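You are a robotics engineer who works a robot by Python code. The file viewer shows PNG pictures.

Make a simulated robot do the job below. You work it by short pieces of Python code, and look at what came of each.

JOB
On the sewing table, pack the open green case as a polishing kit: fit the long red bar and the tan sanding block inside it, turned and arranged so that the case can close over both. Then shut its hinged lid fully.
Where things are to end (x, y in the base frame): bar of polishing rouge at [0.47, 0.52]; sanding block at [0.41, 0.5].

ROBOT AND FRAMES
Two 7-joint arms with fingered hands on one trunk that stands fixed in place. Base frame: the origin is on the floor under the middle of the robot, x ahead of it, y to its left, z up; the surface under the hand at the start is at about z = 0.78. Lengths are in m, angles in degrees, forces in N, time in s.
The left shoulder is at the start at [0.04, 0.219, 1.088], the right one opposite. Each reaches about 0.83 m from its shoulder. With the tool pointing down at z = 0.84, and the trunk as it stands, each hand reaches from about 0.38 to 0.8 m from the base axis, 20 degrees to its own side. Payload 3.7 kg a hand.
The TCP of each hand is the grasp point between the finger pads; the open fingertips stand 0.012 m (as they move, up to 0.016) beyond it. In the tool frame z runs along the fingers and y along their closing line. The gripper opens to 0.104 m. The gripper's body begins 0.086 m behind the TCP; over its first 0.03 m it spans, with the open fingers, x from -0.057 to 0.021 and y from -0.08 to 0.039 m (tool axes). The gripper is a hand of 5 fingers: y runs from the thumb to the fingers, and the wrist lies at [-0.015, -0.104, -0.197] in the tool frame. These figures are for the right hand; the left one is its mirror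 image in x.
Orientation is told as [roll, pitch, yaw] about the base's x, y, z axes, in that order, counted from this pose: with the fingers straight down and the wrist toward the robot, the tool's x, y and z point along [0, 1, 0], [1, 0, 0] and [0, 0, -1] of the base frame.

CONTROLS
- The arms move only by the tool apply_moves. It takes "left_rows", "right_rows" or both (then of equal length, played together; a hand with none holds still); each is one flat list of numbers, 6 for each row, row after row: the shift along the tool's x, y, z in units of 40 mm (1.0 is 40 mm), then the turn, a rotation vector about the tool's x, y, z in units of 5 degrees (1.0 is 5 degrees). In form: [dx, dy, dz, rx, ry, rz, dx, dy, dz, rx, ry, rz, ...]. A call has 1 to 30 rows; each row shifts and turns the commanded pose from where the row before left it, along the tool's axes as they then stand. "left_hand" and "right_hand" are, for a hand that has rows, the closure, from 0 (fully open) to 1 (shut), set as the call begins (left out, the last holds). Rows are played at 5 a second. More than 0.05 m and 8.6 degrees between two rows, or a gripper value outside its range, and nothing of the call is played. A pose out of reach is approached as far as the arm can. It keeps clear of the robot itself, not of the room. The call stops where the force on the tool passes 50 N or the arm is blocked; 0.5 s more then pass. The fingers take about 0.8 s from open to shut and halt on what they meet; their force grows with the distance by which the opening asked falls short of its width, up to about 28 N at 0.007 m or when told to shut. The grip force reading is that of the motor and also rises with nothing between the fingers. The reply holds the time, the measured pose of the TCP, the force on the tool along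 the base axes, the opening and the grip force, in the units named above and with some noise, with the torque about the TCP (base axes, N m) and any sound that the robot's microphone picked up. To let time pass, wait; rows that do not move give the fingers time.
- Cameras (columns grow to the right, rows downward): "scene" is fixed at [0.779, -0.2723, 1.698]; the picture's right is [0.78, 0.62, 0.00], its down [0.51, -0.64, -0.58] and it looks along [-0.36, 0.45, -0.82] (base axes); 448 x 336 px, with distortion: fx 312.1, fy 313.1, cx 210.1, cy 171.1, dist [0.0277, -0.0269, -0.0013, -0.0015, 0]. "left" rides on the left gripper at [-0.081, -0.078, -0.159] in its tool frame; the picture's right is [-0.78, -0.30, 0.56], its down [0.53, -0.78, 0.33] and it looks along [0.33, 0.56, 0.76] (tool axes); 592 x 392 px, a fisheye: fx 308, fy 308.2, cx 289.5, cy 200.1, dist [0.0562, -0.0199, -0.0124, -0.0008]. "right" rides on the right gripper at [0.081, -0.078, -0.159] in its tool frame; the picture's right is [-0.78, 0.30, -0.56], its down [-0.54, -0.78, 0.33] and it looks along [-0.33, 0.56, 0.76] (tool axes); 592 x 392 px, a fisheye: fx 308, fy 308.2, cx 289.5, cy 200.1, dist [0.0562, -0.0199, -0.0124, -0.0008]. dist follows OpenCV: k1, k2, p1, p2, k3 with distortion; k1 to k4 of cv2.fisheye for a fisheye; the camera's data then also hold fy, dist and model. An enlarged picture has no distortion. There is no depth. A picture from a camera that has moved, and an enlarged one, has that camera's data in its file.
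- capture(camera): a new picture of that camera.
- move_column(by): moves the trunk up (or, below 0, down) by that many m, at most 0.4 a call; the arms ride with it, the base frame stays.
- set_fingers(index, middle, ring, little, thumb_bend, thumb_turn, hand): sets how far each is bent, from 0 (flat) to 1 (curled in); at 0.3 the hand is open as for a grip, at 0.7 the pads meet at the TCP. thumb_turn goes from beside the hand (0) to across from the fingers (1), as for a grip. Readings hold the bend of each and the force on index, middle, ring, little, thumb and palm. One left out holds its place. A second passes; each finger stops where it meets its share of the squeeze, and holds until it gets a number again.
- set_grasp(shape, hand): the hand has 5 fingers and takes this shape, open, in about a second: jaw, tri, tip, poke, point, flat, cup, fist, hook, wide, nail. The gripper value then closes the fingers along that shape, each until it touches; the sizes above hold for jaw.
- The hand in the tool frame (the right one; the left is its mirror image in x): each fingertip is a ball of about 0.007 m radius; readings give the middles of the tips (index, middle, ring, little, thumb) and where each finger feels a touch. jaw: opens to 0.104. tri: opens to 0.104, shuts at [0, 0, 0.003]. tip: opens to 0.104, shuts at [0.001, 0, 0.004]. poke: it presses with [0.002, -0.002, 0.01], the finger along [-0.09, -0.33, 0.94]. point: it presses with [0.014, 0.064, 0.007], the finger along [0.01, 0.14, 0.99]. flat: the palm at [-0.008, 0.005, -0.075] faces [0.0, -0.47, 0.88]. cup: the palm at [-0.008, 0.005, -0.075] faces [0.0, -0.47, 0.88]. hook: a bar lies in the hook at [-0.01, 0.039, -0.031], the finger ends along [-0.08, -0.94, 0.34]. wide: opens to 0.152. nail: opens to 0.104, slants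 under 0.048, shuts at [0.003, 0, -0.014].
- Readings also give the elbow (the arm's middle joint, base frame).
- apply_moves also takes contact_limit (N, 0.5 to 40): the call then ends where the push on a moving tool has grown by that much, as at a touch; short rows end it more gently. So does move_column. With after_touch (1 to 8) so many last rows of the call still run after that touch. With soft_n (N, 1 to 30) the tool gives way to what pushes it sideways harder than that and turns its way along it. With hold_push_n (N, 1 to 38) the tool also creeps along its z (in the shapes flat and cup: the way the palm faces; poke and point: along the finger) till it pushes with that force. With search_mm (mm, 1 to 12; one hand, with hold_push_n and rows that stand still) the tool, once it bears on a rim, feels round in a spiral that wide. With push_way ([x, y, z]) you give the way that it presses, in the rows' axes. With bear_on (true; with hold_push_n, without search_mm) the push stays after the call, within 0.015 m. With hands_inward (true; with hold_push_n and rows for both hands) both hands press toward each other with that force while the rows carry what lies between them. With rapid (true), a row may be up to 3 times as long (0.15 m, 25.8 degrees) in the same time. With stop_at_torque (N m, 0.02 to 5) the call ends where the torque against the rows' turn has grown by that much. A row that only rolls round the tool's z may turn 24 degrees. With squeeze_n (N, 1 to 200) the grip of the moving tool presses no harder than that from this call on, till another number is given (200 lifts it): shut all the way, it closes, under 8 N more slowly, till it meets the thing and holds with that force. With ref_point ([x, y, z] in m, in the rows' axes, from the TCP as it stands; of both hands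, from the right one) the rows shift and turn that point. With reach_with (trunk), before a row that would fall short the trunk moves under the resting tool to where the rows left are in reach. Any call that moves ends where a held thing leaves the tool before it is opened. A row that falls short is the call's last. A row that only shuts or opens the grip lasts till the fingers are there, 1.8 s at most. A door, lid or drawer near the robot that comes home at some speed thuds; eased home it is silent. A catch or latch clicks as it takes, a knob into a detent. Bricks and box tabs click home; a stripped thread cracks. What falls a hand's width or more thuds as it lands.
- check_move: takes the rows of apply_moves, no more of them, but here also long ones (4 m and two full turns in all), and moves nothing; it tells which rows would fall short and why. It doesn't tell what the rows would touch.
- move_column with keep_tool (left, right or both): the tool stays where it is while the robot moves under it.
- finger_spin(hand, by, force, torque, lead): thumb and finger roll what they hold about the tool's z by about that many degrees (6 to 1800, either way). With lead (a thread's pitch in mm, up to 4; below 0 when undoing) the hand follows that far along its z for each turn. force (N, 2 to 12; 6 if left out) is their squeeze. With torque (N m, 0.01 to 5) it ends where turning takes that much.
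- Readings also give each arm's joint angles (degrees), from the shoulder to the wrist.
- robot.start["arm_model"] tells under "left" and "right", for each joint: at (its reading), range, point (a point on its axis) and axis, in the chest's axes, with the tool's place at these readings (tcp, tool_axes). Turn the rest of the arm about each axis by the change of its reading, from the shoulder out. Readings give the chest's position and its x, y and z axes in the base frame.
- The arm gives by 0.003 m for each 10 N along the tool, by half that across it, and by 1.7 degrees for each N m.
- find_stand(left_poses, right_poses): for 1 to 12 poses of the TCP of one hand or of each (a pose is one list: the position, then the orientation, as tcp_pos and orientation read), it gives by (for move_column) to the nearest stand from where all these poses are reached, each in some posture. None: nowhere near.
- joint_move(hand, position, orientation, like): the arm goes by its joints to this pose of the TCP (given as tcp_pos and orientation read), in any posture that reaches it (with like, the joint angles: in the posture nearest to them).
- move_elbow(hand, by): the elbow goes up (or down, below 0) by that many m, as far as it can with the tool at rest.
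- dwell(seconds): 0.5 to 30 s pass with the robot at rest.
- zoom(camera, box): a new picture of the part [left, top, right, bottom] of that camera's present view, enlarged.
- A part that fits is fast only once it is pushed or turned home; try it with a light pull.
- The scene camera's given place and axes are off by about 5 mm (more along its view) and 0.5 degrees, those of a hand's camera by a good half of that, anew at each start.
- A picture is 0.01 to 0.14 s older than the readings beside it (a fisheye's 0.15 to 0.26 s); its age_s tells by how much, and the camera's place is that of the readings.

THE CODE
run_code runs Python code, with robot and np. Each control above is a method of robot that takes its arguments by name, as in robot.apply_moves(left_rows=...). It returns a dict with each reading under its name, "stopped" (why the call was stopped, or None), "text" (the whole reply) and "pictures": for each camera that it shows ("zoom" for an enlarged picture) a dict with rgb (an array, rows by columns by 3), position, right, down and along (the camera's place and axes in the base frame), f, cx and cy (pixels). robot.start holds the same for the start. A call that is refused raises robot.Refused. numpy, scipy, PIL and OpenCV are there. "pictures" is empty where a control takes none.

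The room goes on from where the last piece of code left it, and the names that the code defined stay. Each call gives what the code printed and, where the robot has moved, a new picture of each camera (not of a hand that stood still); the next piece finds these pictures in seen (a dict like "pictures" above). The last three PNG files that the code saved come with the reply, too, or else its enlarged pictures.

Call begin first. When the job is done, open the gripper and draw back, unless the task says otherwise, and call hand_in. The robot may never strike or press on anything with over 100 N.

Request:
begin()

```text
The code runs in /workdir/runs/start0.
time_s: 0.0
left_tcp_pos: [0.3974, 0.419, 1.0547]
left_orientation: [0.0, 0.0, 0.0]
left_force: [0.3, 0.3, -0.4]
left_moment: [0.0, -0.01, -0.02]
left_gripper_width: 0.1035
left_finger_force: 0.1
left_shape: jaw
left_bend: [0.3, 0.3, 0.3, 0.3, 0.3, 0.97]
left_finger forces: [0.0, 0.1, 0.0, 0.1, 0.0, 0.0]
left_fingertips: [[-0.0057, 0.058, 0.0037], [0.0108, 0.0596, 0.0042], [0.028, 0.0597, -0.0004], [0.0433, 0.0567, -0.0183], [0.0003, -0.0591, 0.0017]]
left_joint angles: [18.4, 95.8, 11.0, 113.6, 92.0, -80.8, 24.8]
left_elbow: [0.0477, 0.5322, 1.1276]
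right_tcp_pos: [0.4443, 0.0903, 1.1198]
right_orientation: [-0.1, 0.1, -0.1]
right_force: [0.8, -0.7, 0.5]
right_moment: [0.02, 0.03, -0.04]
right_gripper_width: 0.1034
right_finger_force: 0.0
right_shape: jaw
right_bend: [0.3, 0.3, 0.3, 0.3, 0.3, 0.97]
right_finger forces: [0.0, 0.0, 0.0, 0.0, 0.0, 0.0]
right_fingertips: [[0.0058, 0.058, 0.0026], [-0.0115, 0.0589, 0.0045], [-0.027, 0.0585, 0.0003], [-0.0428, 0.0571, -0.0184], [0.0008, -0.0588, 0.0023]]
right_joint angles: [127.3, 2.8, -89.6, 84.8, -89.7, 90.3, -97.9]
right_elbow: [0.2943, -0.2151, 1.2804]
trunk travel left (down, up): [-0.325, 0.146]
chest position: [0.0014, 0.0035, 1.0881]
chest axes: [[1.0, 0.0, -0.0009], [0.0, 1.0, -0.0024], [0.0009, 0.0024, 1.0]]
at 0 s; pictures: scene, right, left
```

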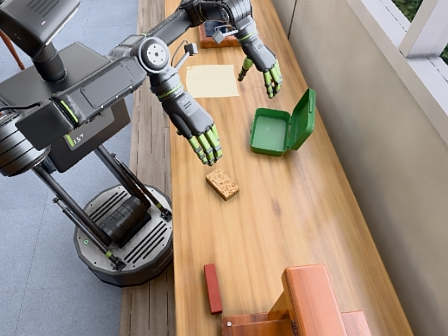

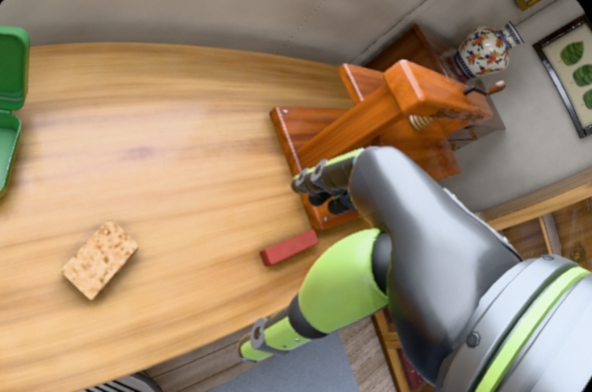

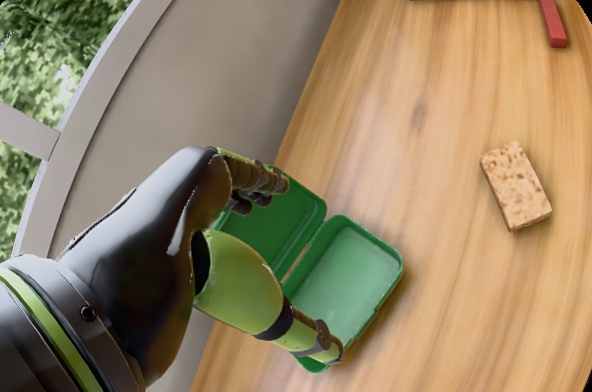

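```python
import pickle, json
print(robot.start.keys())
for k,v in robot.start['pictures'].items():
    print(k,{a:(b if a!='rgb' else b.shape) for a,b in v.items()})
print(robot.start['arm_model'])
z1=robot.zoom(camera='scene',box=[235,75,335,170])
z2=robot.zoom(camera='scene',box=[185,150,265,215])
z3=robot.zoom(camera='scene',box=[175,250,265,325])
print({a:(b if a!='rgb' else b.shape) for a,b in z1['pictures']['zoom'].items()})
```

```text
dict_keys(['stopped', 'text', 'time_s', 'left_tcp_pos', 'left_orientation', 'left_force', 'left_moment', 'left_gripper_width', 'left_finger_force', 'left_shape', 'left_bend', 'left_finger forces', 'left_fingertips', 'left_joint angles', 'left_elbow', 'right_tcp_pos', 'right_orientation', 'right_force', 'right_moment', 'right_gripper_width', 'right_finger_force', 'right_shape', 'right_bend', 'right_finger forces', 'right_fingertips', 'right_joint angles', 'right_elbow', 'trunk travel left (down, up)', 'chest position', 'chest axes', 'pictures', 'arm_model'])
scene {'position': array([ 0.779 , -0.2723,  1.698 ]), 'right': array([0.7826, 0.6225, 0.    ]), 'down': array([ 0.5081, -0.6388, -0.5777]), 'along': array([-0.3596,  0.4521, -0.8162]), 'f': 312.1, 'cx': 210.1, 'cy': 171.1, 'fy': 313.1, 'dist': array([ 0.0277, -0.0269, -0.0013, -0.0015,  0.    ]), 'model': 'radial', 'age_s': 0.084, 'rgb': (336, 448, 3)}
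right {'position': array([0.3659, 0.1724, 1.2812]), 'right': array([ 0.2971, -0.775 ,  0.5578]), 'down': array([-0.7764, -0.5361, -0.3314]), 'along': array([ 0.5558, -0.3346, -0.761 ]), 'f': 308.0, 'cx': 289.5, 'cy': 200.1, 'fy': 308.2, 'dist': array([ 0.0562, -0.0199, -0.0124, -0.0008]), 'model': 'fisheye', 'age_s': 0.173, 'rgb': (392, 592, 3)}
left {'position': array([0.3182, 0.338 , 1.2146]), 'right': array([-0.2957, -0.7769, -0.5558]), 'down': array([-0.7775,  0.5338, -0.3325]), 'along': array([ 0.555 ,  0.3338, -0.762 ]), 'f': 308.0, 'cx': 289.5, 'cy': 200.1, 'fy': 308.2, 'dist': array([ 0.0562, -0.0199, -0.0124, -0.0008]), 'model': 'fisheye', 'age_s': 0.229, 'rgb': (392, 592, 3)}
{'left': {'at': [18.38, 95.81, 11.02, 113.57, 91.95, -80.8, 24.85], 'range': [[-66.0, 170.0], [-23.0, 147.0], [-147.0, 147.0], [2.0, 144.0], [-164.0, 164.0], [-115.0, 115.0], [-172.0, 172.0]], 'point': [[0.039, 0.148, 0.001], [0.039, 0.2165, 0.0011], [0.036, 0.3112, 0.0105], [0.0463, 0.5316, 0.0422], [0.1287, 0.5107, 0.0864], [0.2902, 0.4277, 0.1681], [0.3233, 0.4279, 0.1242]], 'axis': [[0.0, -1.0, -0.0024], [0.9487, -0.0008, 0.3162], [0.032, -0.9946, -0.0984], [0.4902, 0.1014, -0.8657], [-0.8111, 0.4166, -0.4105], [-0.3355, -0.9064, -0.2568], [-0.6026, -0.003, 0.798]], 'slides': [False, False, False, False, False, False, False], 'tcp': [0.3948, 0.4135, -0.0291], 'tool_axes': [[0.0002, 1.0, 0.0039], [1.0, -0.0002, 0.001], [0.001, 0.0039, -1.0]]}, 'right': {'at': [127.28, 2.79, -89.59, 84.84, -89.72, 90.35, -97.92], 'range': [[-66.0, 170.0], [-23.0, 147.0], [-147.0, 147.0], [2.0, 144.0], [-164.0, 164.0], [-115.0, 115.0], [-172.0, 172.0]], 'point': [[0.039, -0.1532, 0.0003], [0.039, -0.2217, 0.0001], [0.1146, -0.2265, 0.0577], [0.2916, -0.2177, 0.1929], [0.3173, -0.1277, 0.2135], [0.3383, 0.0695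, 0.2318], [0.3714, 0.0697, 0.1879]], 'axis': [[0.0, -1.0, -0.0024], [0.6064, 0.0019, -0.7951], [0.7942, -0.0501, 0.6056], [-0.6067, -0.009, 0.7949], [0.1056, 0.9902, 0.0918], [-0.7908, 0.1396, -0.5959], [0.6022, 0.0036, -0.7983]], 'slides': [False, False, False, False, False, False, False], 'tcp': [0.4428, 0.0853, 0.0347], 'tool_axes': [[-0.0007, 1.0, 0.0041], [1.0, 0.0007, 0.0005], [0.0005, 0.0041, -1.0]]}}
{'position': array([ 0.779 , -0.2723,  1.698 ]), 'right': array([0.7826, 0.6225, 0.    ]), 'down': array([ 0.5081, -0.6388, -0.5777]), 'along': array([-0.3596,  0.4521, -0.8162]), 'f': 1100.2, 'cx': -39.7, 'cy': 336.3, 'age_s': 0.084, 'rgb': (333, 448, 3)}
at 0 s; pictures: 002_zoom.png, 003_zoom.png, 004_zoom.png
```

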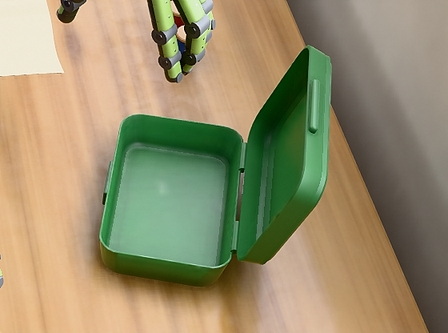

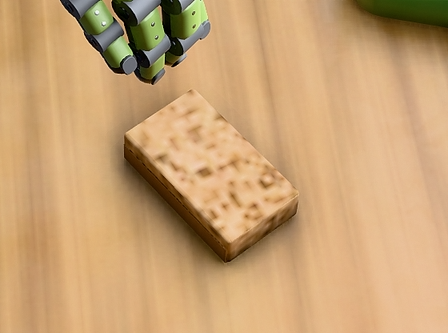

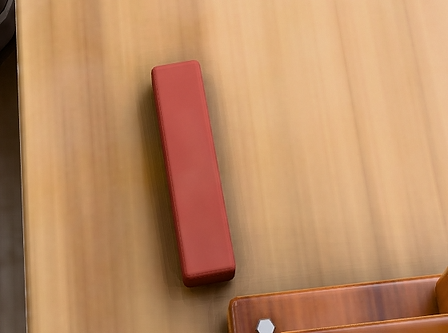

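```python
import cv2
from PIL import Image
from scipy.spatial.transform import Rotation as Rot
def ray(p,u,v):
    f=p['f']; fy=p.get('fy',f)
    K=np.array([[f,0,p['cx']],[0,fy,p['cy']],[0,0,1.]])
    pt=np.array([[[u,v]]],float)
    m=p.get('model')
    if m=='fisheye': xy=cv2.fisheye.undistortPoints(pt,K,np.array(p['dist'],float))[0,0]
    elif m=='radial': xy=cv2.undistortPoints(pt,K,np.array(p['dist'],float))[0,0]
    else: xy=np.array([(u-p['cx'])/f,(v-p['cy'])/fy])
    d=xy[0]*np.array(p['right'])+xy[1]*np.array(p['down'])+np.array(p['along'])
    return np.array(p['position'],float),d/np.linalg.norm(d)
def onz(p,u,v,z):
    o,d=ray(p,u,v); return o+d*(z-o[2])/d[2]
def proj(p,X):
    X=np.atleast_2d(np.array(X,float))-np.array(p['position'])
    C=np.stack([X@p['right'],X@p['down'],X@p['along']],1)
    f=p['f']; fy=p.get('fy',f)
    K=np.array([[f,0,p['cx']],[0,fy,p['cy']],[0,0,1.]])
    m=p.get('model')
    if m=='fisheye': return cv2.fisheye.projectPoints(C[None],np.zeros(3),np.zeros(3),K,np.array(p['dist'],float))[0][0]
    D=np.array(p['dist'],float) if m=='radial' else np.zeros(5)
    return cv2.projectPoints(C,np.zeros(3),np.zeros(3),K,D)[0][:,0]
def tri(obs):
    A=np.zeros((3,3));b=np.zeros(3);R=[]
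    for p,u,v in obs:
        o,d=ray(p,u,v);M=np.eye(3)-np.outer(d,d);A+=M;b+=M@o;R.append((o,M))
    X=np.linalg.solve(A,b)
    return X,[float(np.linalg.norm(M@(X-o))) for o,M in R]
def zm(cam,box):
    return robot.zoom(camera=cam,box=box)['pictures']['zoom']
np.set_printoptions(precision=4,suppress=True)
Z1,Z2,Z3=[z['pictures']['zoom'] for z in (z1,z2,z3)]
L1=zm('left',[230,170,440,385])
L2=zm('left',[455,125,580,245])
R1=zm('right',[235,205,345,290])
for z in (L1,L2,R1): print(z['rgb'].shape)
```

```text
(592, 592, 3)
(592, 592, 3)
(592, 592, 3)
at 0 s; pictures: 005_zoom.png, 006_zoom.png, 007_zoom.png
```

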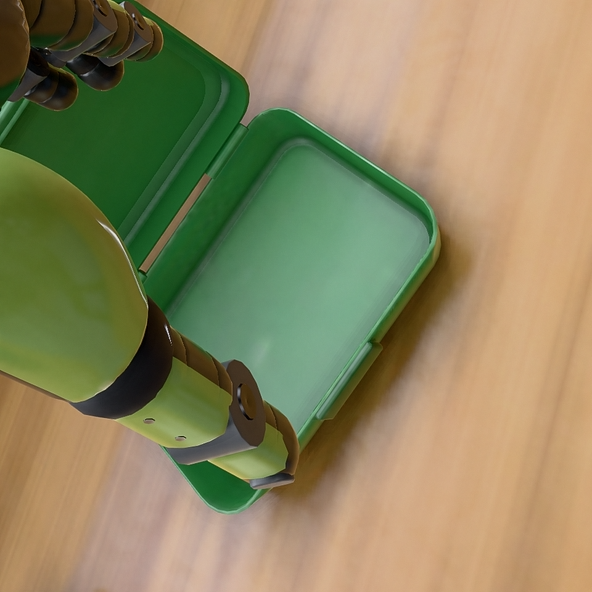

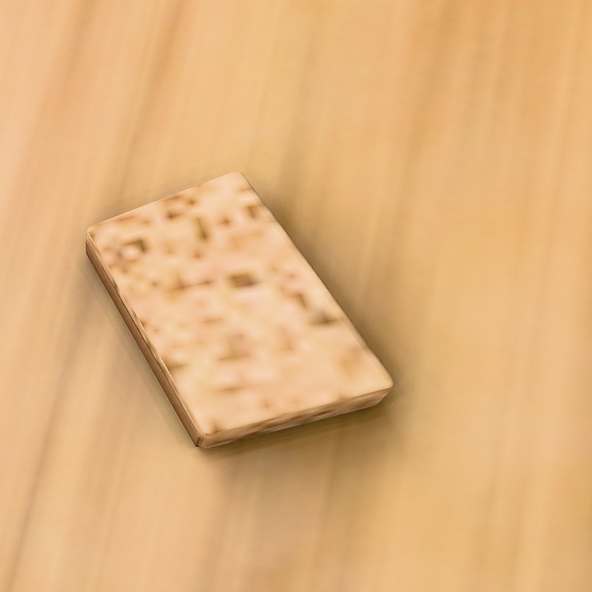

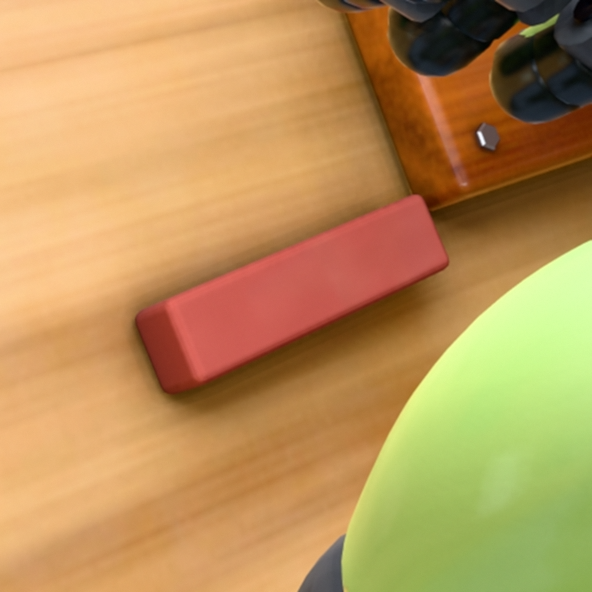

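```python
for z in (0.805,):
    print('block scene',[onz(Z2,*q,z) for q in [(193,89),(299,193),(228,243),(125,134)]])
    print('block left',[onz(L2,*q,z) for q in [(240,170),(395,385),(203,437),(87,229)]])
    print('bar scene',[onz(Z3,*q,z) for q in [(151,67),(198,59),(236,266),(184,276)]])
    print('bar right',[onz(R1,*q,z) for q in [(166,300),(420,194),(450,263),(199,383)]])
z=0.83
print('case scene',[onz(Z1,*q,z) for q in [(122,110),(247,130),(232,272),(96,250)]])
print('case left',[onz(L1,*q,z) for q in [(268,98),(452,215),(235,530)]])
```

```text
block scene [array([0.4001, 0.2545, 0.805 ]), array([0.5062, 0.2309, 0.805 ]), array([0.4925, 0.1714, 0.805 ]), array([0.3871, 0.1962, 0.805 ])]
block left [array([0.482 , 0.1683, 0.805 ]), array([0.3761, 0.1912, 0.805 ]), array([0.3883, 0.2518, 0.805 ]), array([0.4943, 0.2281, 0.805 ])]
bar scene [array([ 0.5774, -0.0485,  0.805 ]), array([ 0.598 , -0.0254,  0.805 ]), array([ 0.693, -0.11 ,  0.805]), array([ 0.6721, -0.1336,  0.805 ])]
bar right [array([ 0.5916, -0.0271,  0.805 ]), array([ 0.6874, -0.1121,  0.805 ]), array([ 0.6681, -0.1344,  0.805 ]), array([ 0.5713, -0.0499,  0.805 ])]
case scene [array([0.3445, 0.5678, 0.83  ]), array([0.4713, 0.6279, 0.83  ]), array([0.5615, 0.4412, 0.83  ]), array([0.4379, 0.3796, 0.83  ])]
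case left [array([0.5359, 0.444 , 0.83  ]), array([0.4199, 0.3825, 0.83  ]), array([0.3271, 0.5606, 0.83  ])]
at 0 s; pictures: none, as the robot has not moved
```

```python
B=[tri([(Z2,*a),(L2,*b)]) for a,b in zip([(193,89),(299,193),(228,243),(125,134)],[(203,437),(87,229),(240,170),(395,385)])]
for b in B: print('block',b)
Rb=[tri([(Z3,*a),(R1,*b)]) for a,b in zip([(151,67),(198,59),(236,266),(184,276)],[(199,383),(166,300),(420,194),(450,263)])]
for b in Rb: print('bar',b)
for a,b in zip([(232,272),(96,250),(122,110)],[(268,98),(452,215),(235,530)]): print('case',tri([(Z1,*a),(L1,*b)]))
# hinge knuckles
print(tri([(Z1,234,251),(L1,243,125)]),tri([(Z1,237,222),(L1,207,175)]),tri([(Z1,242,170),(L1,141,273)]))
print('block bottom',tri([(Z2,226,262),(L2,240,178)]),tri([(Z2,297,211),(L2,86,250)]))
Image.fromarray(Z1['rgb']).resize((1344,999),Image.LANCZOS).save('a.png')
```

```text
block (array([0.3936, 0.2541, 0.8   ]), [0.005571730682147042, 0.005571730682147043])
block (array([0.5009, 0.2299, 0.7998]), [0.005334899353950479, 0.005334899353950612])
block (array([0.4875, 0.1699, 0.8015]), [0.005066127826818424, 0.00506612782681829])
block (array([0.3813, 0.194 , 0.8034]), [0.00595267052897539, 0.0059526705289754045])
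bar (array([ 0.5747, -0.0495,  0.8018]), [0.002727091735034466, 0.0027270917350345593])
bar (array([ 0.5953, -0.0266,  0.8017]), [0.0028848517036689815, 0.0028848517036688275])
bar (array([ 0.6908, -0.1115,  0.8029]), [0.002715976512909197, 0.0027159765129091697])
bar (array([ 0.6706, -0.1345,  0.803 ]), [0.0017116170903748538, 0.001711617090374962])
case (array([0.5536, 0.4552, 0.8059]), [0.005245539286344265, 0.00524553928634436])
case (array([0.4282, 0.3882, 0.8127]), [0.005027748533818108, 0.00502774853381813])
case (array([0.3316, 0.5799, 0.8089]), [0.0073097916304206536, 0.007309791630420733])
(array([0.5426, 0.4769, 0.8114]), [0.004641098760306683, 0.004641098760306607]) (array([0.5248, 0.5148, 0.8105]), [0.004264921492414579, 0.00426492149241456]) (array([0.4892, 0.5899, 0.8052]), [0.00393319587872552, 0.003933195878725293])
block bottom (array([0.4902, 0.1657, 0.7856]), [0.004784337667771289, 0.004784337667771206]) (array([0.5011, 0.2307, 0.7765]), [0.00519026257966732, 0.005190262579667226])
at 0 s; pictures: a.png
```

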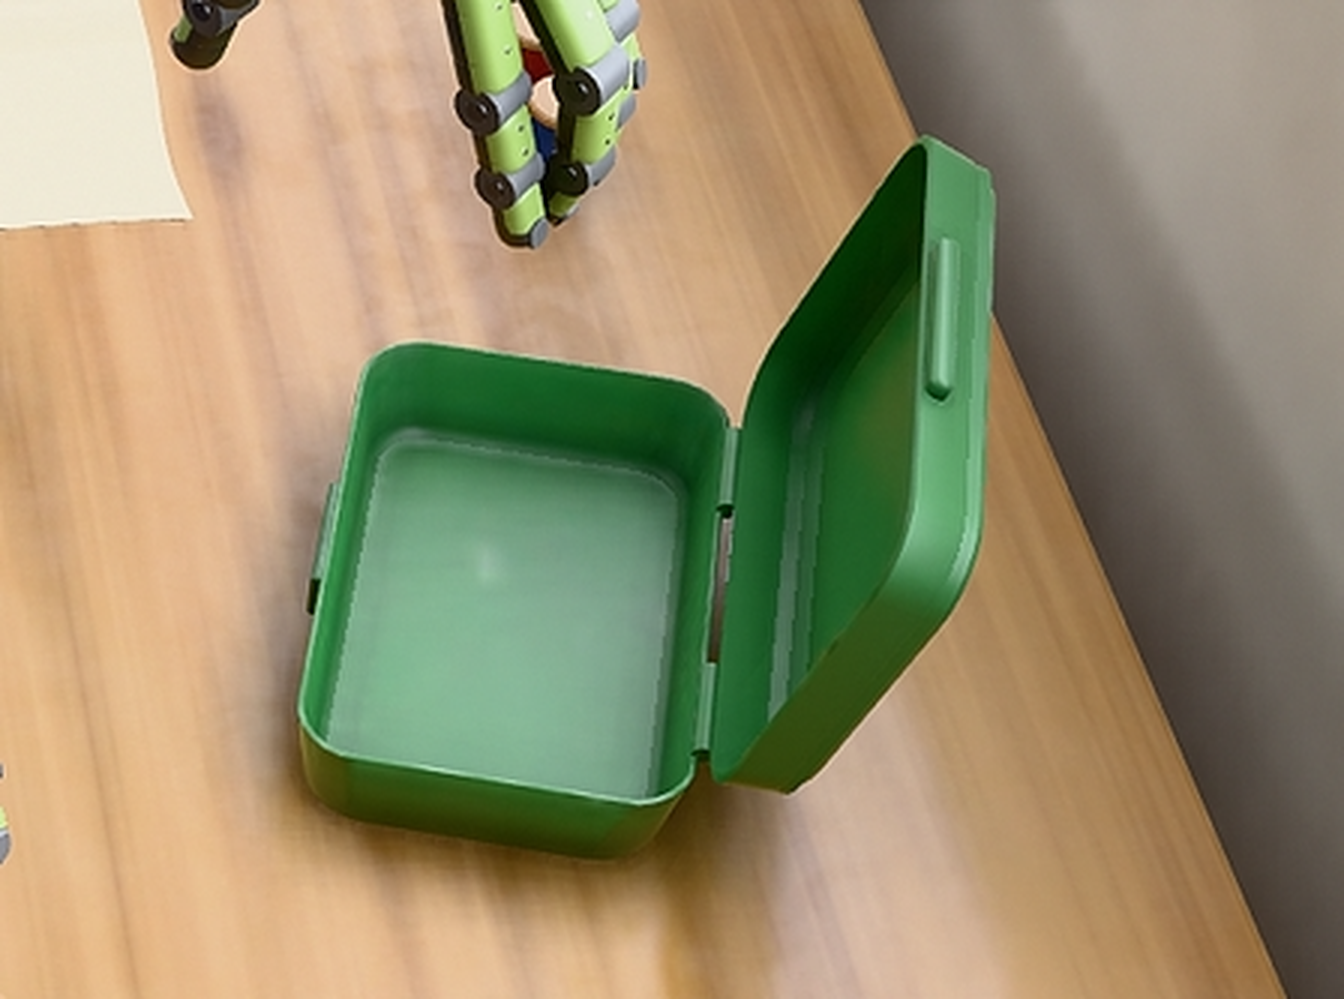

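```python
R0=np.array([[0,1,0],[1,0,0],[0,0,-1.]]).T
def RR(o): return Rot.from_euler('xyz',o,degrees=True).as_matrix()@R0
def eul(R): return Rot.from_matrix(R@R0.T).as_euler('xyz',degrees=True)
S=dict(robot.start)
def upd(r):
    for k,v in r.items():
        if k!='pictures': S[k]=v
    return r
def pose(h): return np.array(S[h+'_tcp_pos'],float),RR(S[h+'_orientation'])
def rows_to(p0,Ra,p1,Rb,step=0.03,astep=6.,nmin=1):
    rv=Rot.from_matrix(Ra.T@Rb).as_rotvec()
    n=max(nmin,int(np.ceil(np.linalg.norm(p1-p0)/step)),int(np.ceil(np.degrees(np.linalg.norm(rv))/astep)))
    rows=[];R=Ra.copy()
    for i in range(n):
        d=R.T@((p1-p0)/n)
        rows.append(list(d/0.04)+list(np.degrees(rv/n)/5))
        R=R@Rot.from_rotvec(rv/n).as_matrix()
    return rows
def flat(rows): return [float(x) for r in rows for x in r]
def brief(h,r=None):
    r=r or S
    print(h,'t',r.get('time_s'),'stop',r.get('stopped'),'pos',r[h+'_tcp_pos'],'ori',r[h+'_orientation'],'F',r[h+'_force'],'w',r[h+'_gripper_width'],'gf',r[h+'_finger_force'],'ff',r[h+'_finger forces'])
def asR(o): 
    o=np.array(o,float); return o if o.shape==(3,3) else RR(o)
def go(h,p=None,o=None,step=0.03,astep=6.,grip=None,quiet=False,nmin=1,**kw):
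    p0,Ra=pose(h)
    p1=p0 if p is None else np.array(p,float); Rb=Ra if o is None else asR(o)
    rows=rows_to(p0,Ra,p1,Rb,step,astep,nmin)
    for i in range(0,len(rows),30):
        a={h+'_rows':flat(rows[i:i+30])}
        if grip is not None: a[h+'_hand']=grip
        r=upd(robot.apply_moves(**a,**kw))
        if r['stopped']: break
    if not quiet: brief(h,r)
    return r
def chk(h,wps):
    p0,Ra=pose(h);rows=[]
    for p,o in wps:
        p=np.array(p,float);Rb=asR(o)
        rows+=rows_to(p0,Ra,p,Rb,0.08,15);p0,Ra=p,Rb
    r=robot.check_move(**{h+'_rows':flat(rows)});print(len(rows),r['text']);return r
chk('left',[([0.63,-0.08,0.95],[0,0,48]),([0.63,-0.08,0.8],[0,0,48])])
chk('right',[([0.63,-0.08,0.95],[0,0,48]),([0.63,-0.08,0.8],[0,0,48])])
chk('left',[([0.47,0.52,1.0],[0,0,26]),([0.47,0.52,0.8],[0,0,26])])
chk('left',[([0.44,0.21,1.0],[0,0,77]),([0.44,0.21,0.8],[0,0,77])])
chk('left',[([0.44,0.21,1.0],[0,0,-103]),([0.44,0.21,0.8],[0,0,-103])])
print(robot.find_stand(left_poses=[[0.63,-0.08,0.795,0,0,48]])['text'])
```

```text
10 left hand would fall short: row 4, 5, 6, 7, 8, 9, 10 (row 4: the arm would meet the other arm; short by 0.013 m and 1.0 degrees; no clear posture reaches the last pose from here; it does with the tool turned by [-20.0, -22.0, 0.0] degrees about the base axes; with reach_with the robot looks for a place from which the rows are in reach)
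left fingertips at the last pose, as now bent (base frame): [[0.672, -0.043, 0.798], [0.66, -0.031, 0.797], [0.648, -0.018, 0.801], [0.635, -0.011, 0.82], [0.589, -0.126, 0.799]]
6 right hand would fall short: row 4, 5, 6 (row 4: joint 7 at its end (1 is at the shoulder); short by 0.04 m and 6.0 degrees; another posture of the arm reaches the last pose; with reach_with the robot looks for a place from which the rows are in reach)
right fingertips at the last pose, as now bent (base frame): [[0.665, -0.033, 0.798], [0.678, -0.043, 0.797], [0.691, -0.054, 0.801], [0.7, -0.066, 0.82], [0.591, -0.124, 0.799]]
5 every row is in reach
left fingertips at the last pose, as now bent (base frame): [[0.523, 0.538, 0.799], [0.517, 0.554, 0.798], [0.51, 0.57, 0.802], [0.501, 0.582, 0.821], [0.416, 0.492, 0.8]]
9 left hand would fall short: row 6, 7, 8, 9 (row 6: the arm would meet the other arm; short by 0.027 m and 9.0 degrees; another posture of the arm reaches the last pose; with reach_with the robot looks for a place from which the rows are in reach)
left fingertips at the last pose, as now bent (base frame): [[0.458, 0.263, 0.799], [0.441, 0.268, 0.798], [0.425, 0.273, 0.802], [0.41, 0.274, 0.821], [0.425, 0.151, 0.8]]
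10 every row is in reach
left fingertips at the last pose, as now bent (base frame): [[0.42, 0.153, 0.799], [0.436, 0.148, 0.798], [0.453, 0.144, 0.802], [0.468, 0.143, 0.821], [0.452, 0.266, 0.8]]
by: None
at 0 s; pictures: scene
```

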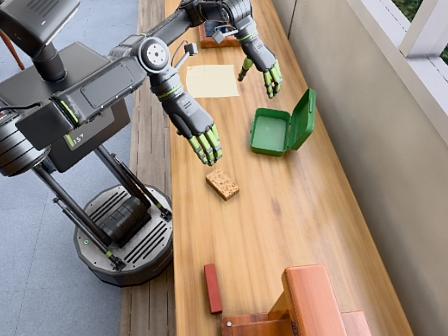

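```python
def zat(cam,X,half,p=None):
    p=p or robot.capture(camera=cam)['pictures'][cam]
    u,v=proj(p,X)[0]
    H,W=p['rgb'].shape[:2]
    box=[max(0,u-half),max(0,v-half),min(W,u+half),min(H,v+half)]
    return zm(cam,[float(b) for b in box])
go('left',[0.39,0.62,1.06],[0,0,0])
robot.dwell(seconds=0.5)
C1=zat('left',[0.46,0.51,0.84],110)
go('left',[0.30,0.56,1.02],[0,0,0])
robot.dwell(seconds=0.5)
C2=zat('left',[0.46,0.51,0.84],110)
```

```text
left t 2.5 stop None pos [0.3881, 0.6193, 1.062] ori [-0.1, 0.0, 0.0] F [0.9, 0.5, -0.2] w 0.1038 gf 0.0 ff [0.0, 0.0, 0.0, 0.1, 0.1, 0.0]
left t 4.5 stop None pos [0.2997, 0.5589, 1.0216] ori [-0.1, 0.1, 0.0] F [-0.9, -0.2, 0.4] w 0.1038 gf 0.0 ff [0.0, 0.1, 0.1, 0.0, 0.1, 0.1]
at 5 s; pictures: scene, left, 018_zoom.png, 022_zoom.png
```

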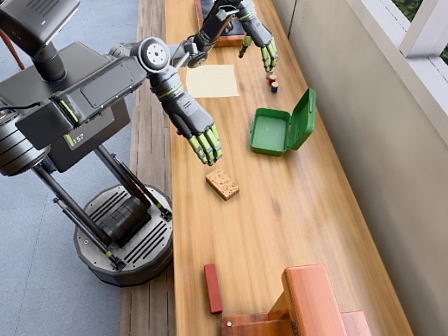

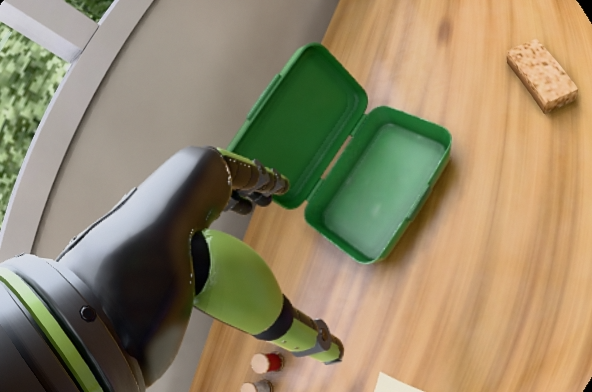

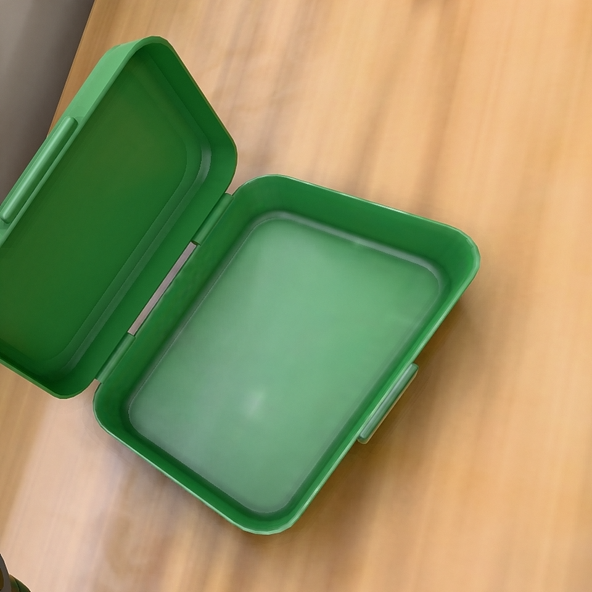

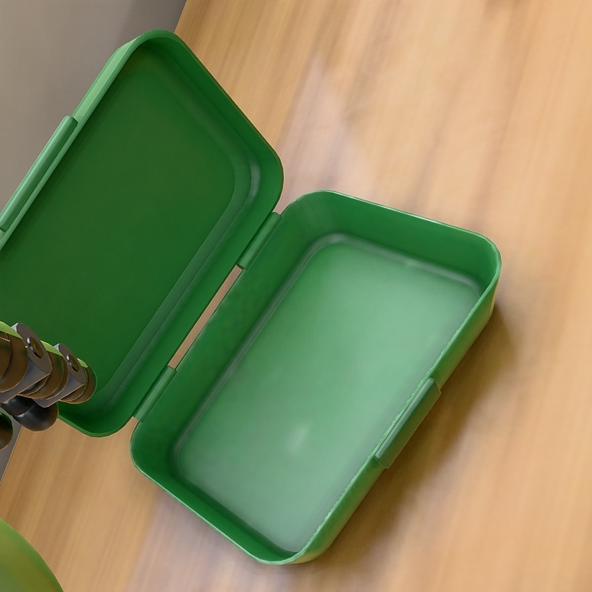

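```python
print('k1',tri([(L1,243,125),(C1,228,194),(C2,277,213)]))
print('k2',tri([(L1,207,175),(C1,195,243),(C2,241,267)]))
print('k3',tri([(L1,141,273),(C1,131,334),(C2,172,368)]))
print('k4',tri([(C1,99,380),(C2,137,419)]))
print('latch a',tri([(L1,376,343),(C1,414,364),(C2,435,380)]))
print('latch b',tri([(L1,323,419),(C1,362,441),(C2,381,462)]))
print('lid tab',tri([(C1,70,119),(C2,70,118)]), tri([(C1,70,119),(C2,70,118),(Z1,313,131)]))
for n,p in (('a',C1),('b',C2),('c',L1)):
    Image.fromarray(p['rgb']).resize((1184,1184),Image.LANCZOS).save(n+'.png')
```

```text
k1 (array([0.532 , 0.4683, 0.8241]), [0.00020349927732396124, 0.00014579892019784388, 0.00027017976792532045])
k2 (array([0.5137, 0.5043, 0.8243]), [0.0011198205662241872, 0.0005692825791153383, 0.0005626427387544765])
k3 (array([0.478 , 0.5728, 0.8257]), [0.00046871845170018975, 0.0002739991120399621, 0.0005443632091014473])
k4 (array([0.4608, 0.608 , 0.8245]), [0.0004242877716465206, 0.00042428777164651624])
latch a (array([0.3834, 0.4525, 0.8155]), [0.0008880726363815854, 0.0004973214032617075, 0.00040305926704384173])
latch b (array([0.3599, 0.4972, 0.8145]), [0.00013647175220285582, 0.0003260328230495194, 0.00035045956674044376])
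lid tab (array([0.5502, 0.5277, 0.9615]), [0.00014045764783570427, 0.000140457647835792]) (array([0.5628, 0.5303, 0.9538]), [0.005034501264375003, 0.0010123110096567245, 0.0059235457014849184])
at 5 s; pictures: a.png, b.png, c.png
```

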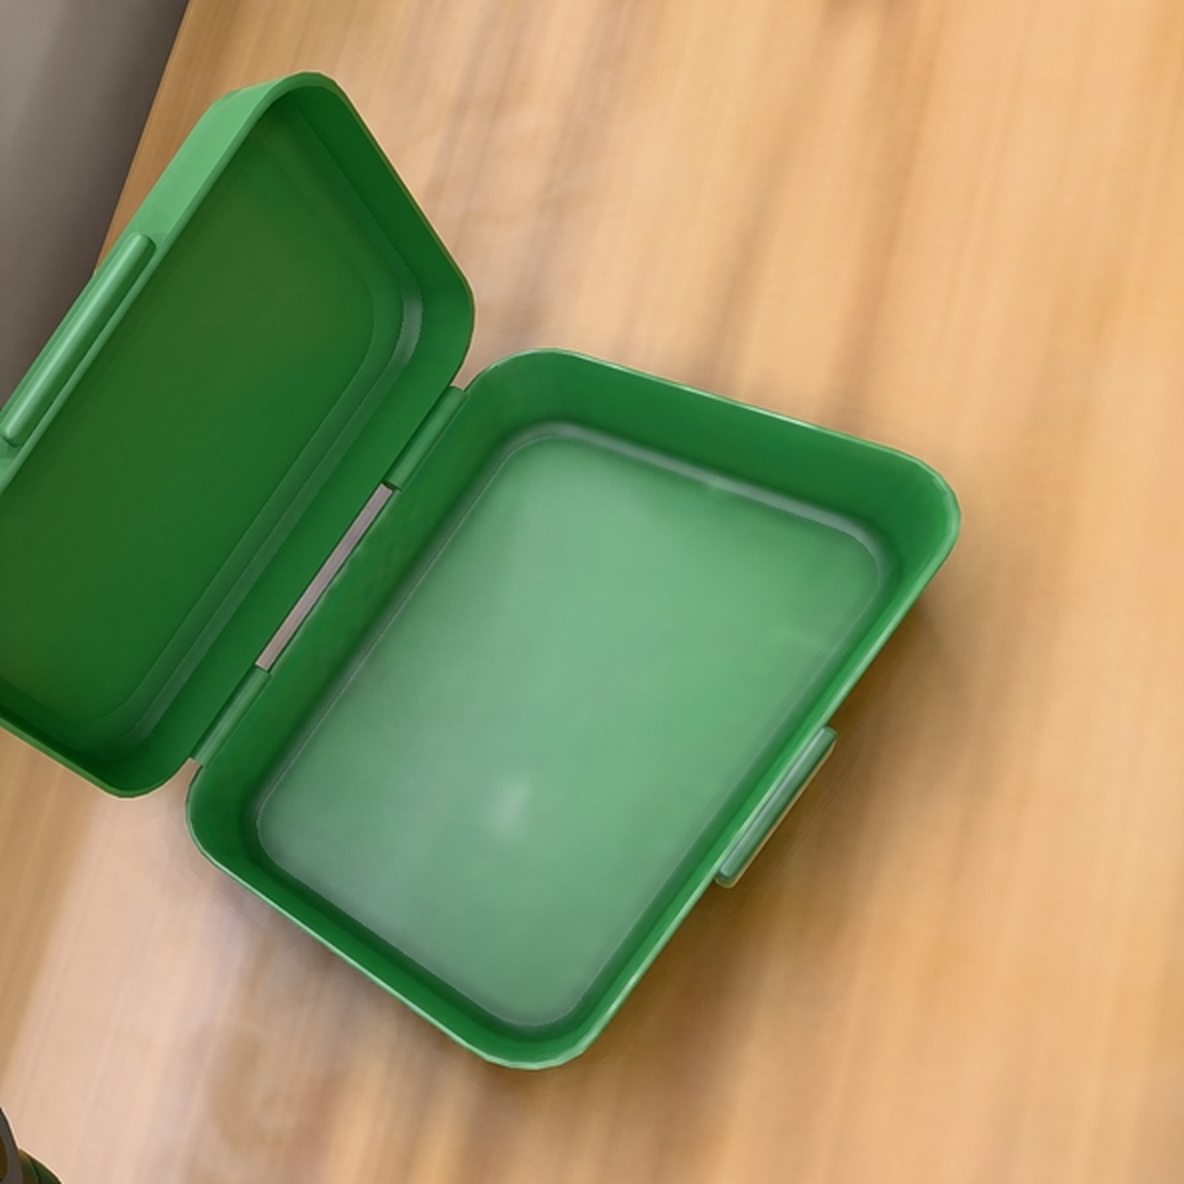

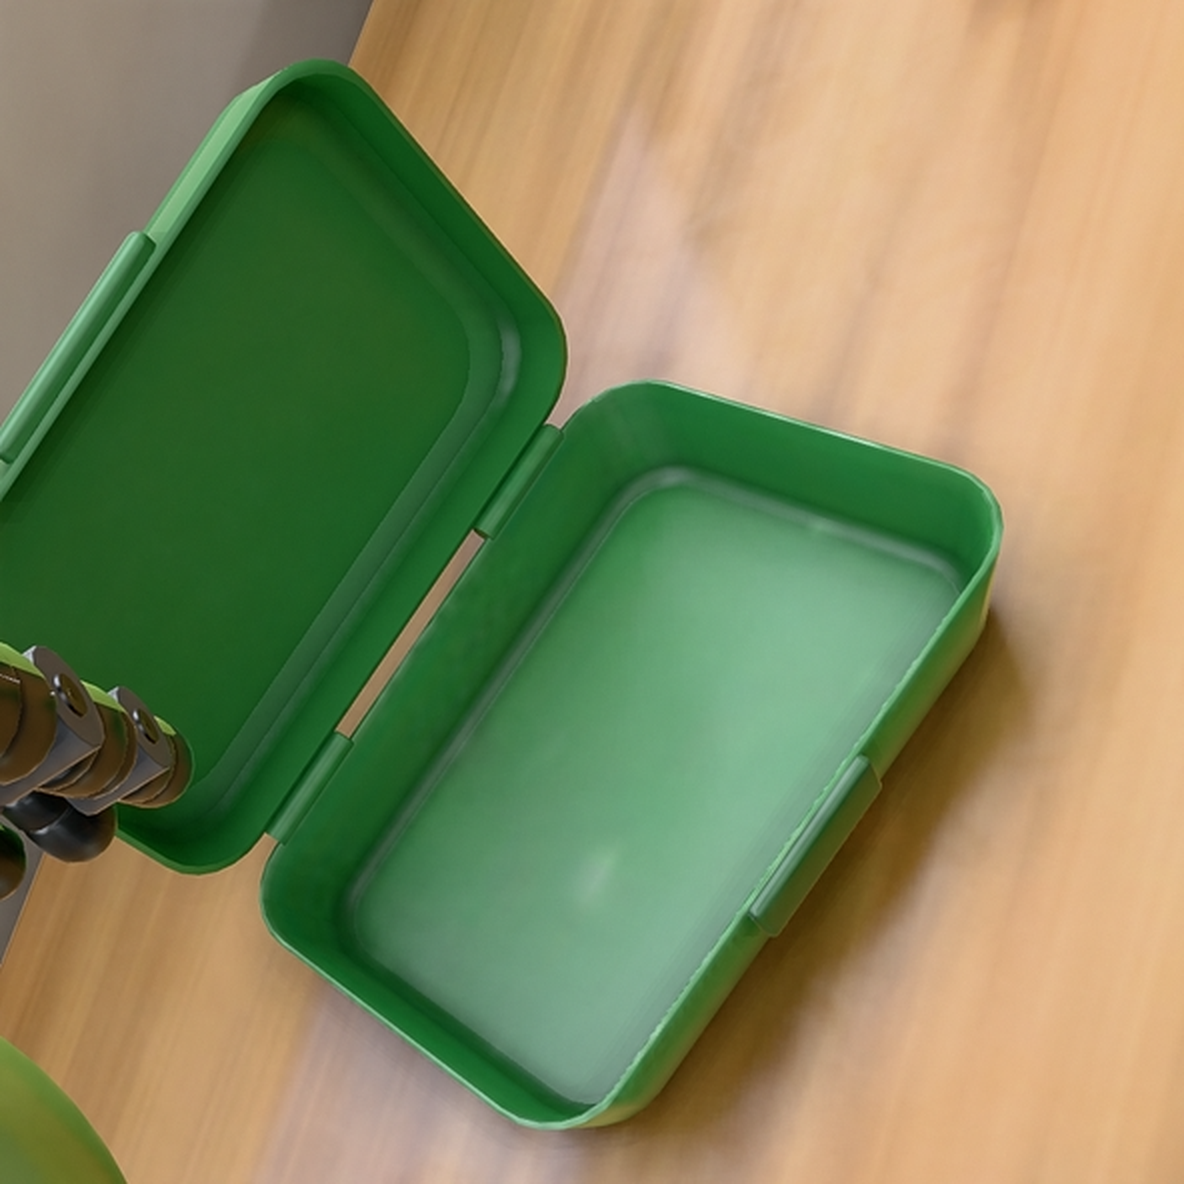

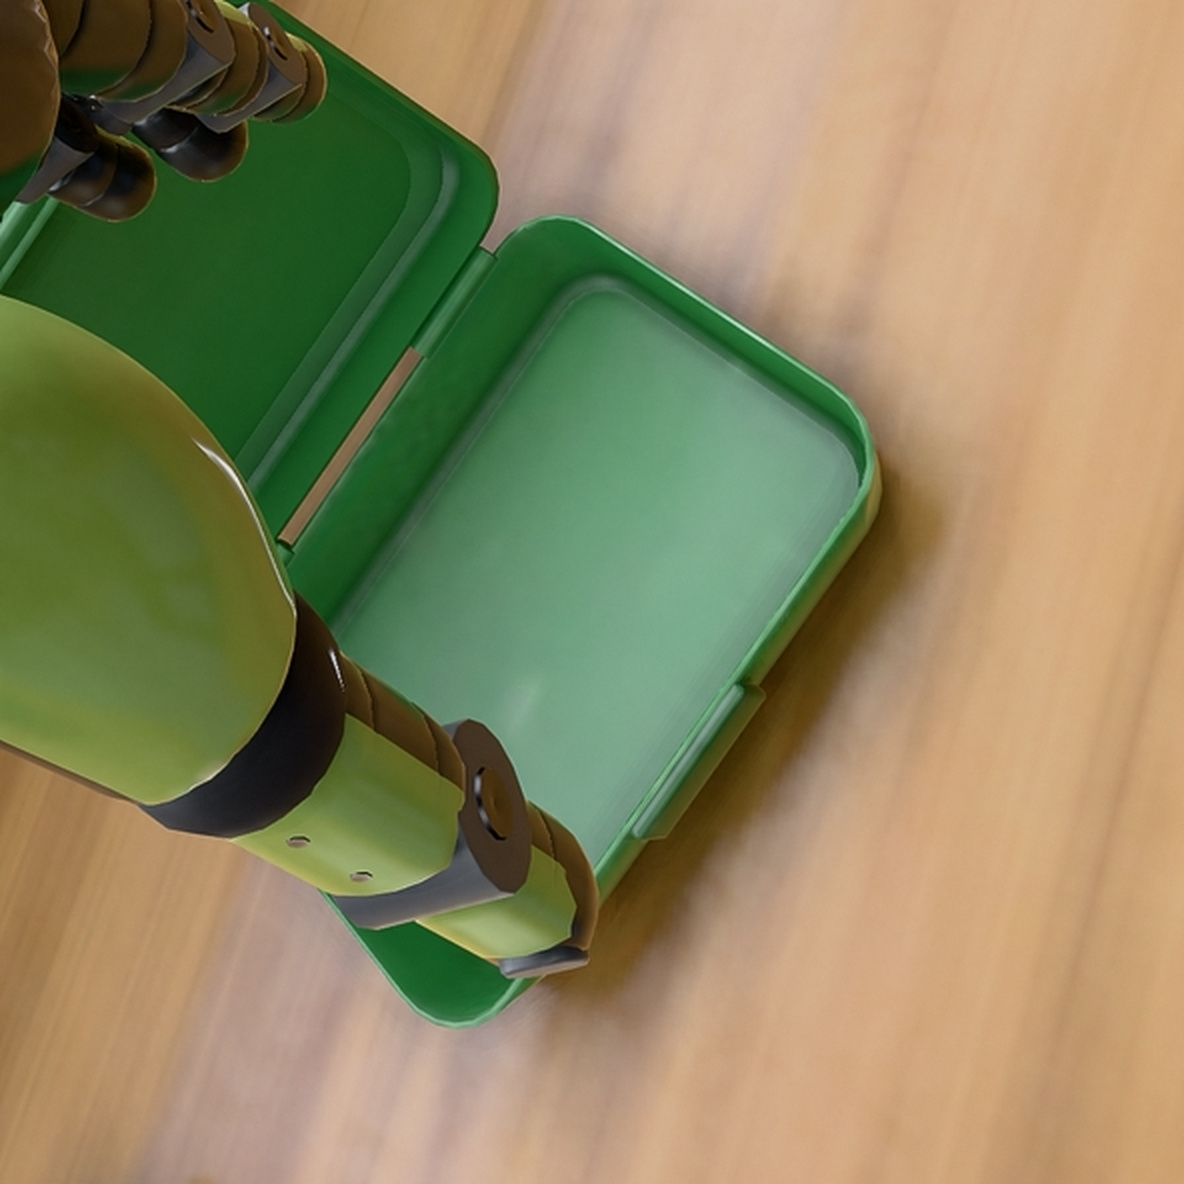

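```python
TH=27.1
U=np.array([np.cos(np.radians(TH)),np.sin(np.radians(TH)),0]);V=np.array([-U[1],U[0],0]);Zz=np.array([0,0,1.])
H=np.array([0.4962,0.5383,0.8245])
def cf(X): X=np.array(X)-H; return np.array([X@U,X@V,X[2]+H[2]])
def fc(u,v,z): X=H+u*U+v*V; X[2]=z; return X
for nm,q in dict(s1=(600,359),s1b=(880,442),front=(920,598),frontb=(620,1012),s2=(460,1046),s2b=(230,880),back=(330,600)).items():
    print(nm,cf(onz(C1,q[0]/2,q[1]/2,0.8235)))
for nm,q in dict(s1=(700,388),s1b=(940,460),front=(950,615),frontb=(640,1045),s2=(490,1102),s2b=(300,958),back=(420,640)).items():
    print(nm,cf(onz(C2,q[0]/2,q[1]/2,0.8235)))
print('floor spot',cf(tri([(C1,713/2,486/2),(C2,818/2,527/2)])[0]))
print('lid tab',cf([0.5502,0.5277,0.9615]), cf(tri([(C1,5,221),(C2,2,230)])[0]))
print('targets',cf([0.47,0.52,0.8]),cf([0.41,0.5,0.8]))
# block from left views
for z in (0.80,0.805): 
    P=np.array([onz(L2,*q,z) for q in [(240,170),(395,385),(203,437),(87,229)]]);print(P.mean(0),np.linalg.norm(P-np.roll(P,1,0),axis=1))
chk('right',[([0.55,0.0,1.0],[0,0,20]),([0.63,-0.08,0.95],[0,0,48]),([0.63,-0.08,0.8],[0,0,48])])
for ps in ([0.63,-0.08,0.795,0,0,48],[0.63,-0.08,0.795,0,0,-132],[0.5,0.05,0.795,0,0,0],[0.5,0.05,0.795,0,0,20]):
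    print(ps,robot.find_stand(right_poses=[ps])['text'],robot.find_stand(left_poses=[ps])['text'])
```

```text
s1 [-0.0341 -0.1034  0.8235]
s1b [-0.111  -0.1036  0.8235]
front [-0.1393 -0.0653  0.8235]
frontb [-0.1387  0.0721  0.8235]
s2 [-0.1128  0.1055  0.8235]
s2b [-0.032   0.1055  0.8235]
back [-0.0057  0.0065  0.8235]
s1 [-0.0371 -0.1041  0.8235]
s1b [-0.112  -0.1033  0.8235]
front [-0.1376 -0.0651  0.8235]
frontb [-0.1352  0.0689  0.8235]
s2 [-0.1103  0.1043  0.8235]
s2b [-0.0332  0.1044  0.8235]
back [-0.0032  0.0006  0.8235]
floor spot [-0.0744 -0.0918  0.7839]
lid tab [ 0.0432 -0.034   0.9615] [0.0431 0.0337 0.9589]
targets [-0.0317 -0.0044  0.8   ] [-0.0942  0.0052  0.8   ]
[0.4366 0.2083 0.8   ] [0.0617 0.1096 0.0626 0.11  ]
[0.4352 0.2098 0.805 ] [0.061  0.1083 0.0618 0.1087]
7 right hand would fall short: row 5, 6, 7 (row 5: joint 7 at its end (1 is at the shoulder); short by 0.031 m and 7.0 degrees; another posture of the arm reaches the last pose; with reach_with the robot looks for a place from which the rows are in reach)
right fingertips at the last pose, as now bent (base frame): [[0.665, -0.032, 0.798], [0.678, -0.043, 0.797], [0.691, -0.054, 0.801], [0.701, -0.066, 0.82], [0.591, -0.123, 0.799]]
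[0.63, -0.08, 0.795, 0, 0, 48] by: -0.1 by: None
[0.63, -0.08, 0.795, 0, 0, -132] by: None by: None
[0.5, 0.05, 0.795, 0, 0, 0] by: 0.0 by: 0.0
[0.5, 0.05, 0.795, 0, 0, 20] by: 0.0 by: 0.0
at 5 s; pictures: scene
```

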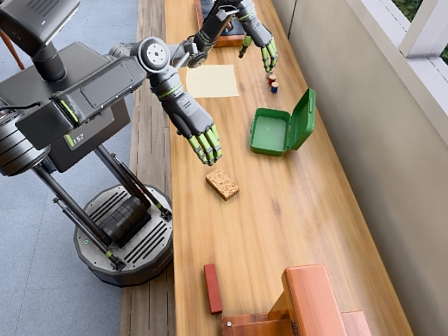

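```python
go('left',[0.32,0.54,1.12],[0,0,0])
r=upd(robot.move_column(by=-0.1));print(r['text'])
chk('right',[([0.53,-0.02,1.0],[0,0,20]),([0.63,-0.08,0.95],[0,0,48]),([0.63,-0.08,0.795],[0,0,48])])
M1=zm('scene',[200,235,400,336])
M2=zm('right',[255,45,515,245])
```

```text
left t 6.4 stop None pos [0.3201, 0.5386, 1.1196] ori [0.1, 0.0, -0.1] F [0.2, 0.1, 0.9] w 0.1038 gf 0.1 ff [0.0, 0.1, 0.0, 0.1, 0.1, 0.0]
time_s: 8.2
left_tcp_pos: [0.3194, 0.5393, 1.0215]
left_orientation: [0.2, -0.1, 0.0]
left_force: [-0.5, 0.4, -0.3]
left_moment: [-0.01, -0.01, -0.02]
left_gripper_width: 0.1038
left_finger_force: 0.0
left_shape: jaw
left_bend: [0.3, 0.3, 0.3, 0.3, 0.3, 0.97]
left_finger forces: [0.0, 0.0, 0.1, 0.0, 0.1, 0.1]
left_fingertips: [[-0.0057, 0.058, 0.0037], [0.0108, 0.0596, 0.0042], [0.028, 0.0597, -0.0004], [0.0433, 0.0567, -0.0183], [0.0003, -0.0591, 0.0017]]
left_joint angles: [-6.1, 85.1, 61.6, 95.5, 87.8, -108.4, 1.0]
left_elbow: [0.0496, 0.5365, 0.9806]
right_tcp_pos: [0.4437, 0.0917, 1.0207]
right_orientation: [-0.2, 0.1, -0.1]
right_force: [-0.8, 0.3, -0.1]
right_moment: [-0.01, 0.02, 0.02]
right_gripper_width: 0.1034
right_finger_force: 0.0
right_shape: jaw
right_bend: [0.3, 0.3, 0.3, 0.3, 0.3, 0.97]
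right_finger forces: [0.1, 0.0, 0.0, 0.0, 0.1, 0.1]
right_fingertips: [[0.0058, 0.058, 0.0026], [-0.0115, 0.0589, 0.0045], [-0.027, 0.0585, 0.0003], [-0.0428, 0.0571, -0.0184], [0.0008, -0.0588, 0.0023]]
right_joint angles: [127.2, 2.8, -89.6, 84.9, -89.7, 90.4, -97.9]
right_elbow: [0.2946, -0.2117, 1.1828]
trunk travel left (down, up): [-0.225, 0.246]
chest position: [-0.0003, 0.0028, 0.989]
chest axes: [[1.0, 0.0, -0.0003], [0.0, 1.0, -0.0026], [0.0003, 0.0026, 1.0]]
6 right hand would fall short: row 4, 5, 6 (row 4: joint 7 at its end (1 is at the shoulder); short by 0.038 m and 9.0 degrees; another posture of the arm reaches the last pose; with reach_with the robot looks for a place from which the rows are in reach)
right fingertips at the last pose, as now bent (base frame): [[0.665, -0.034, 0.793], [0.678, -0.044, 0.792], [0.691, -0.056, 0.796], [0.701, -0.067, 0.815], [0.592, -0.125, 0.793]]
at 8 s; pictures: scene, right, left, 037_zoom.png, 038_zoom.png
```

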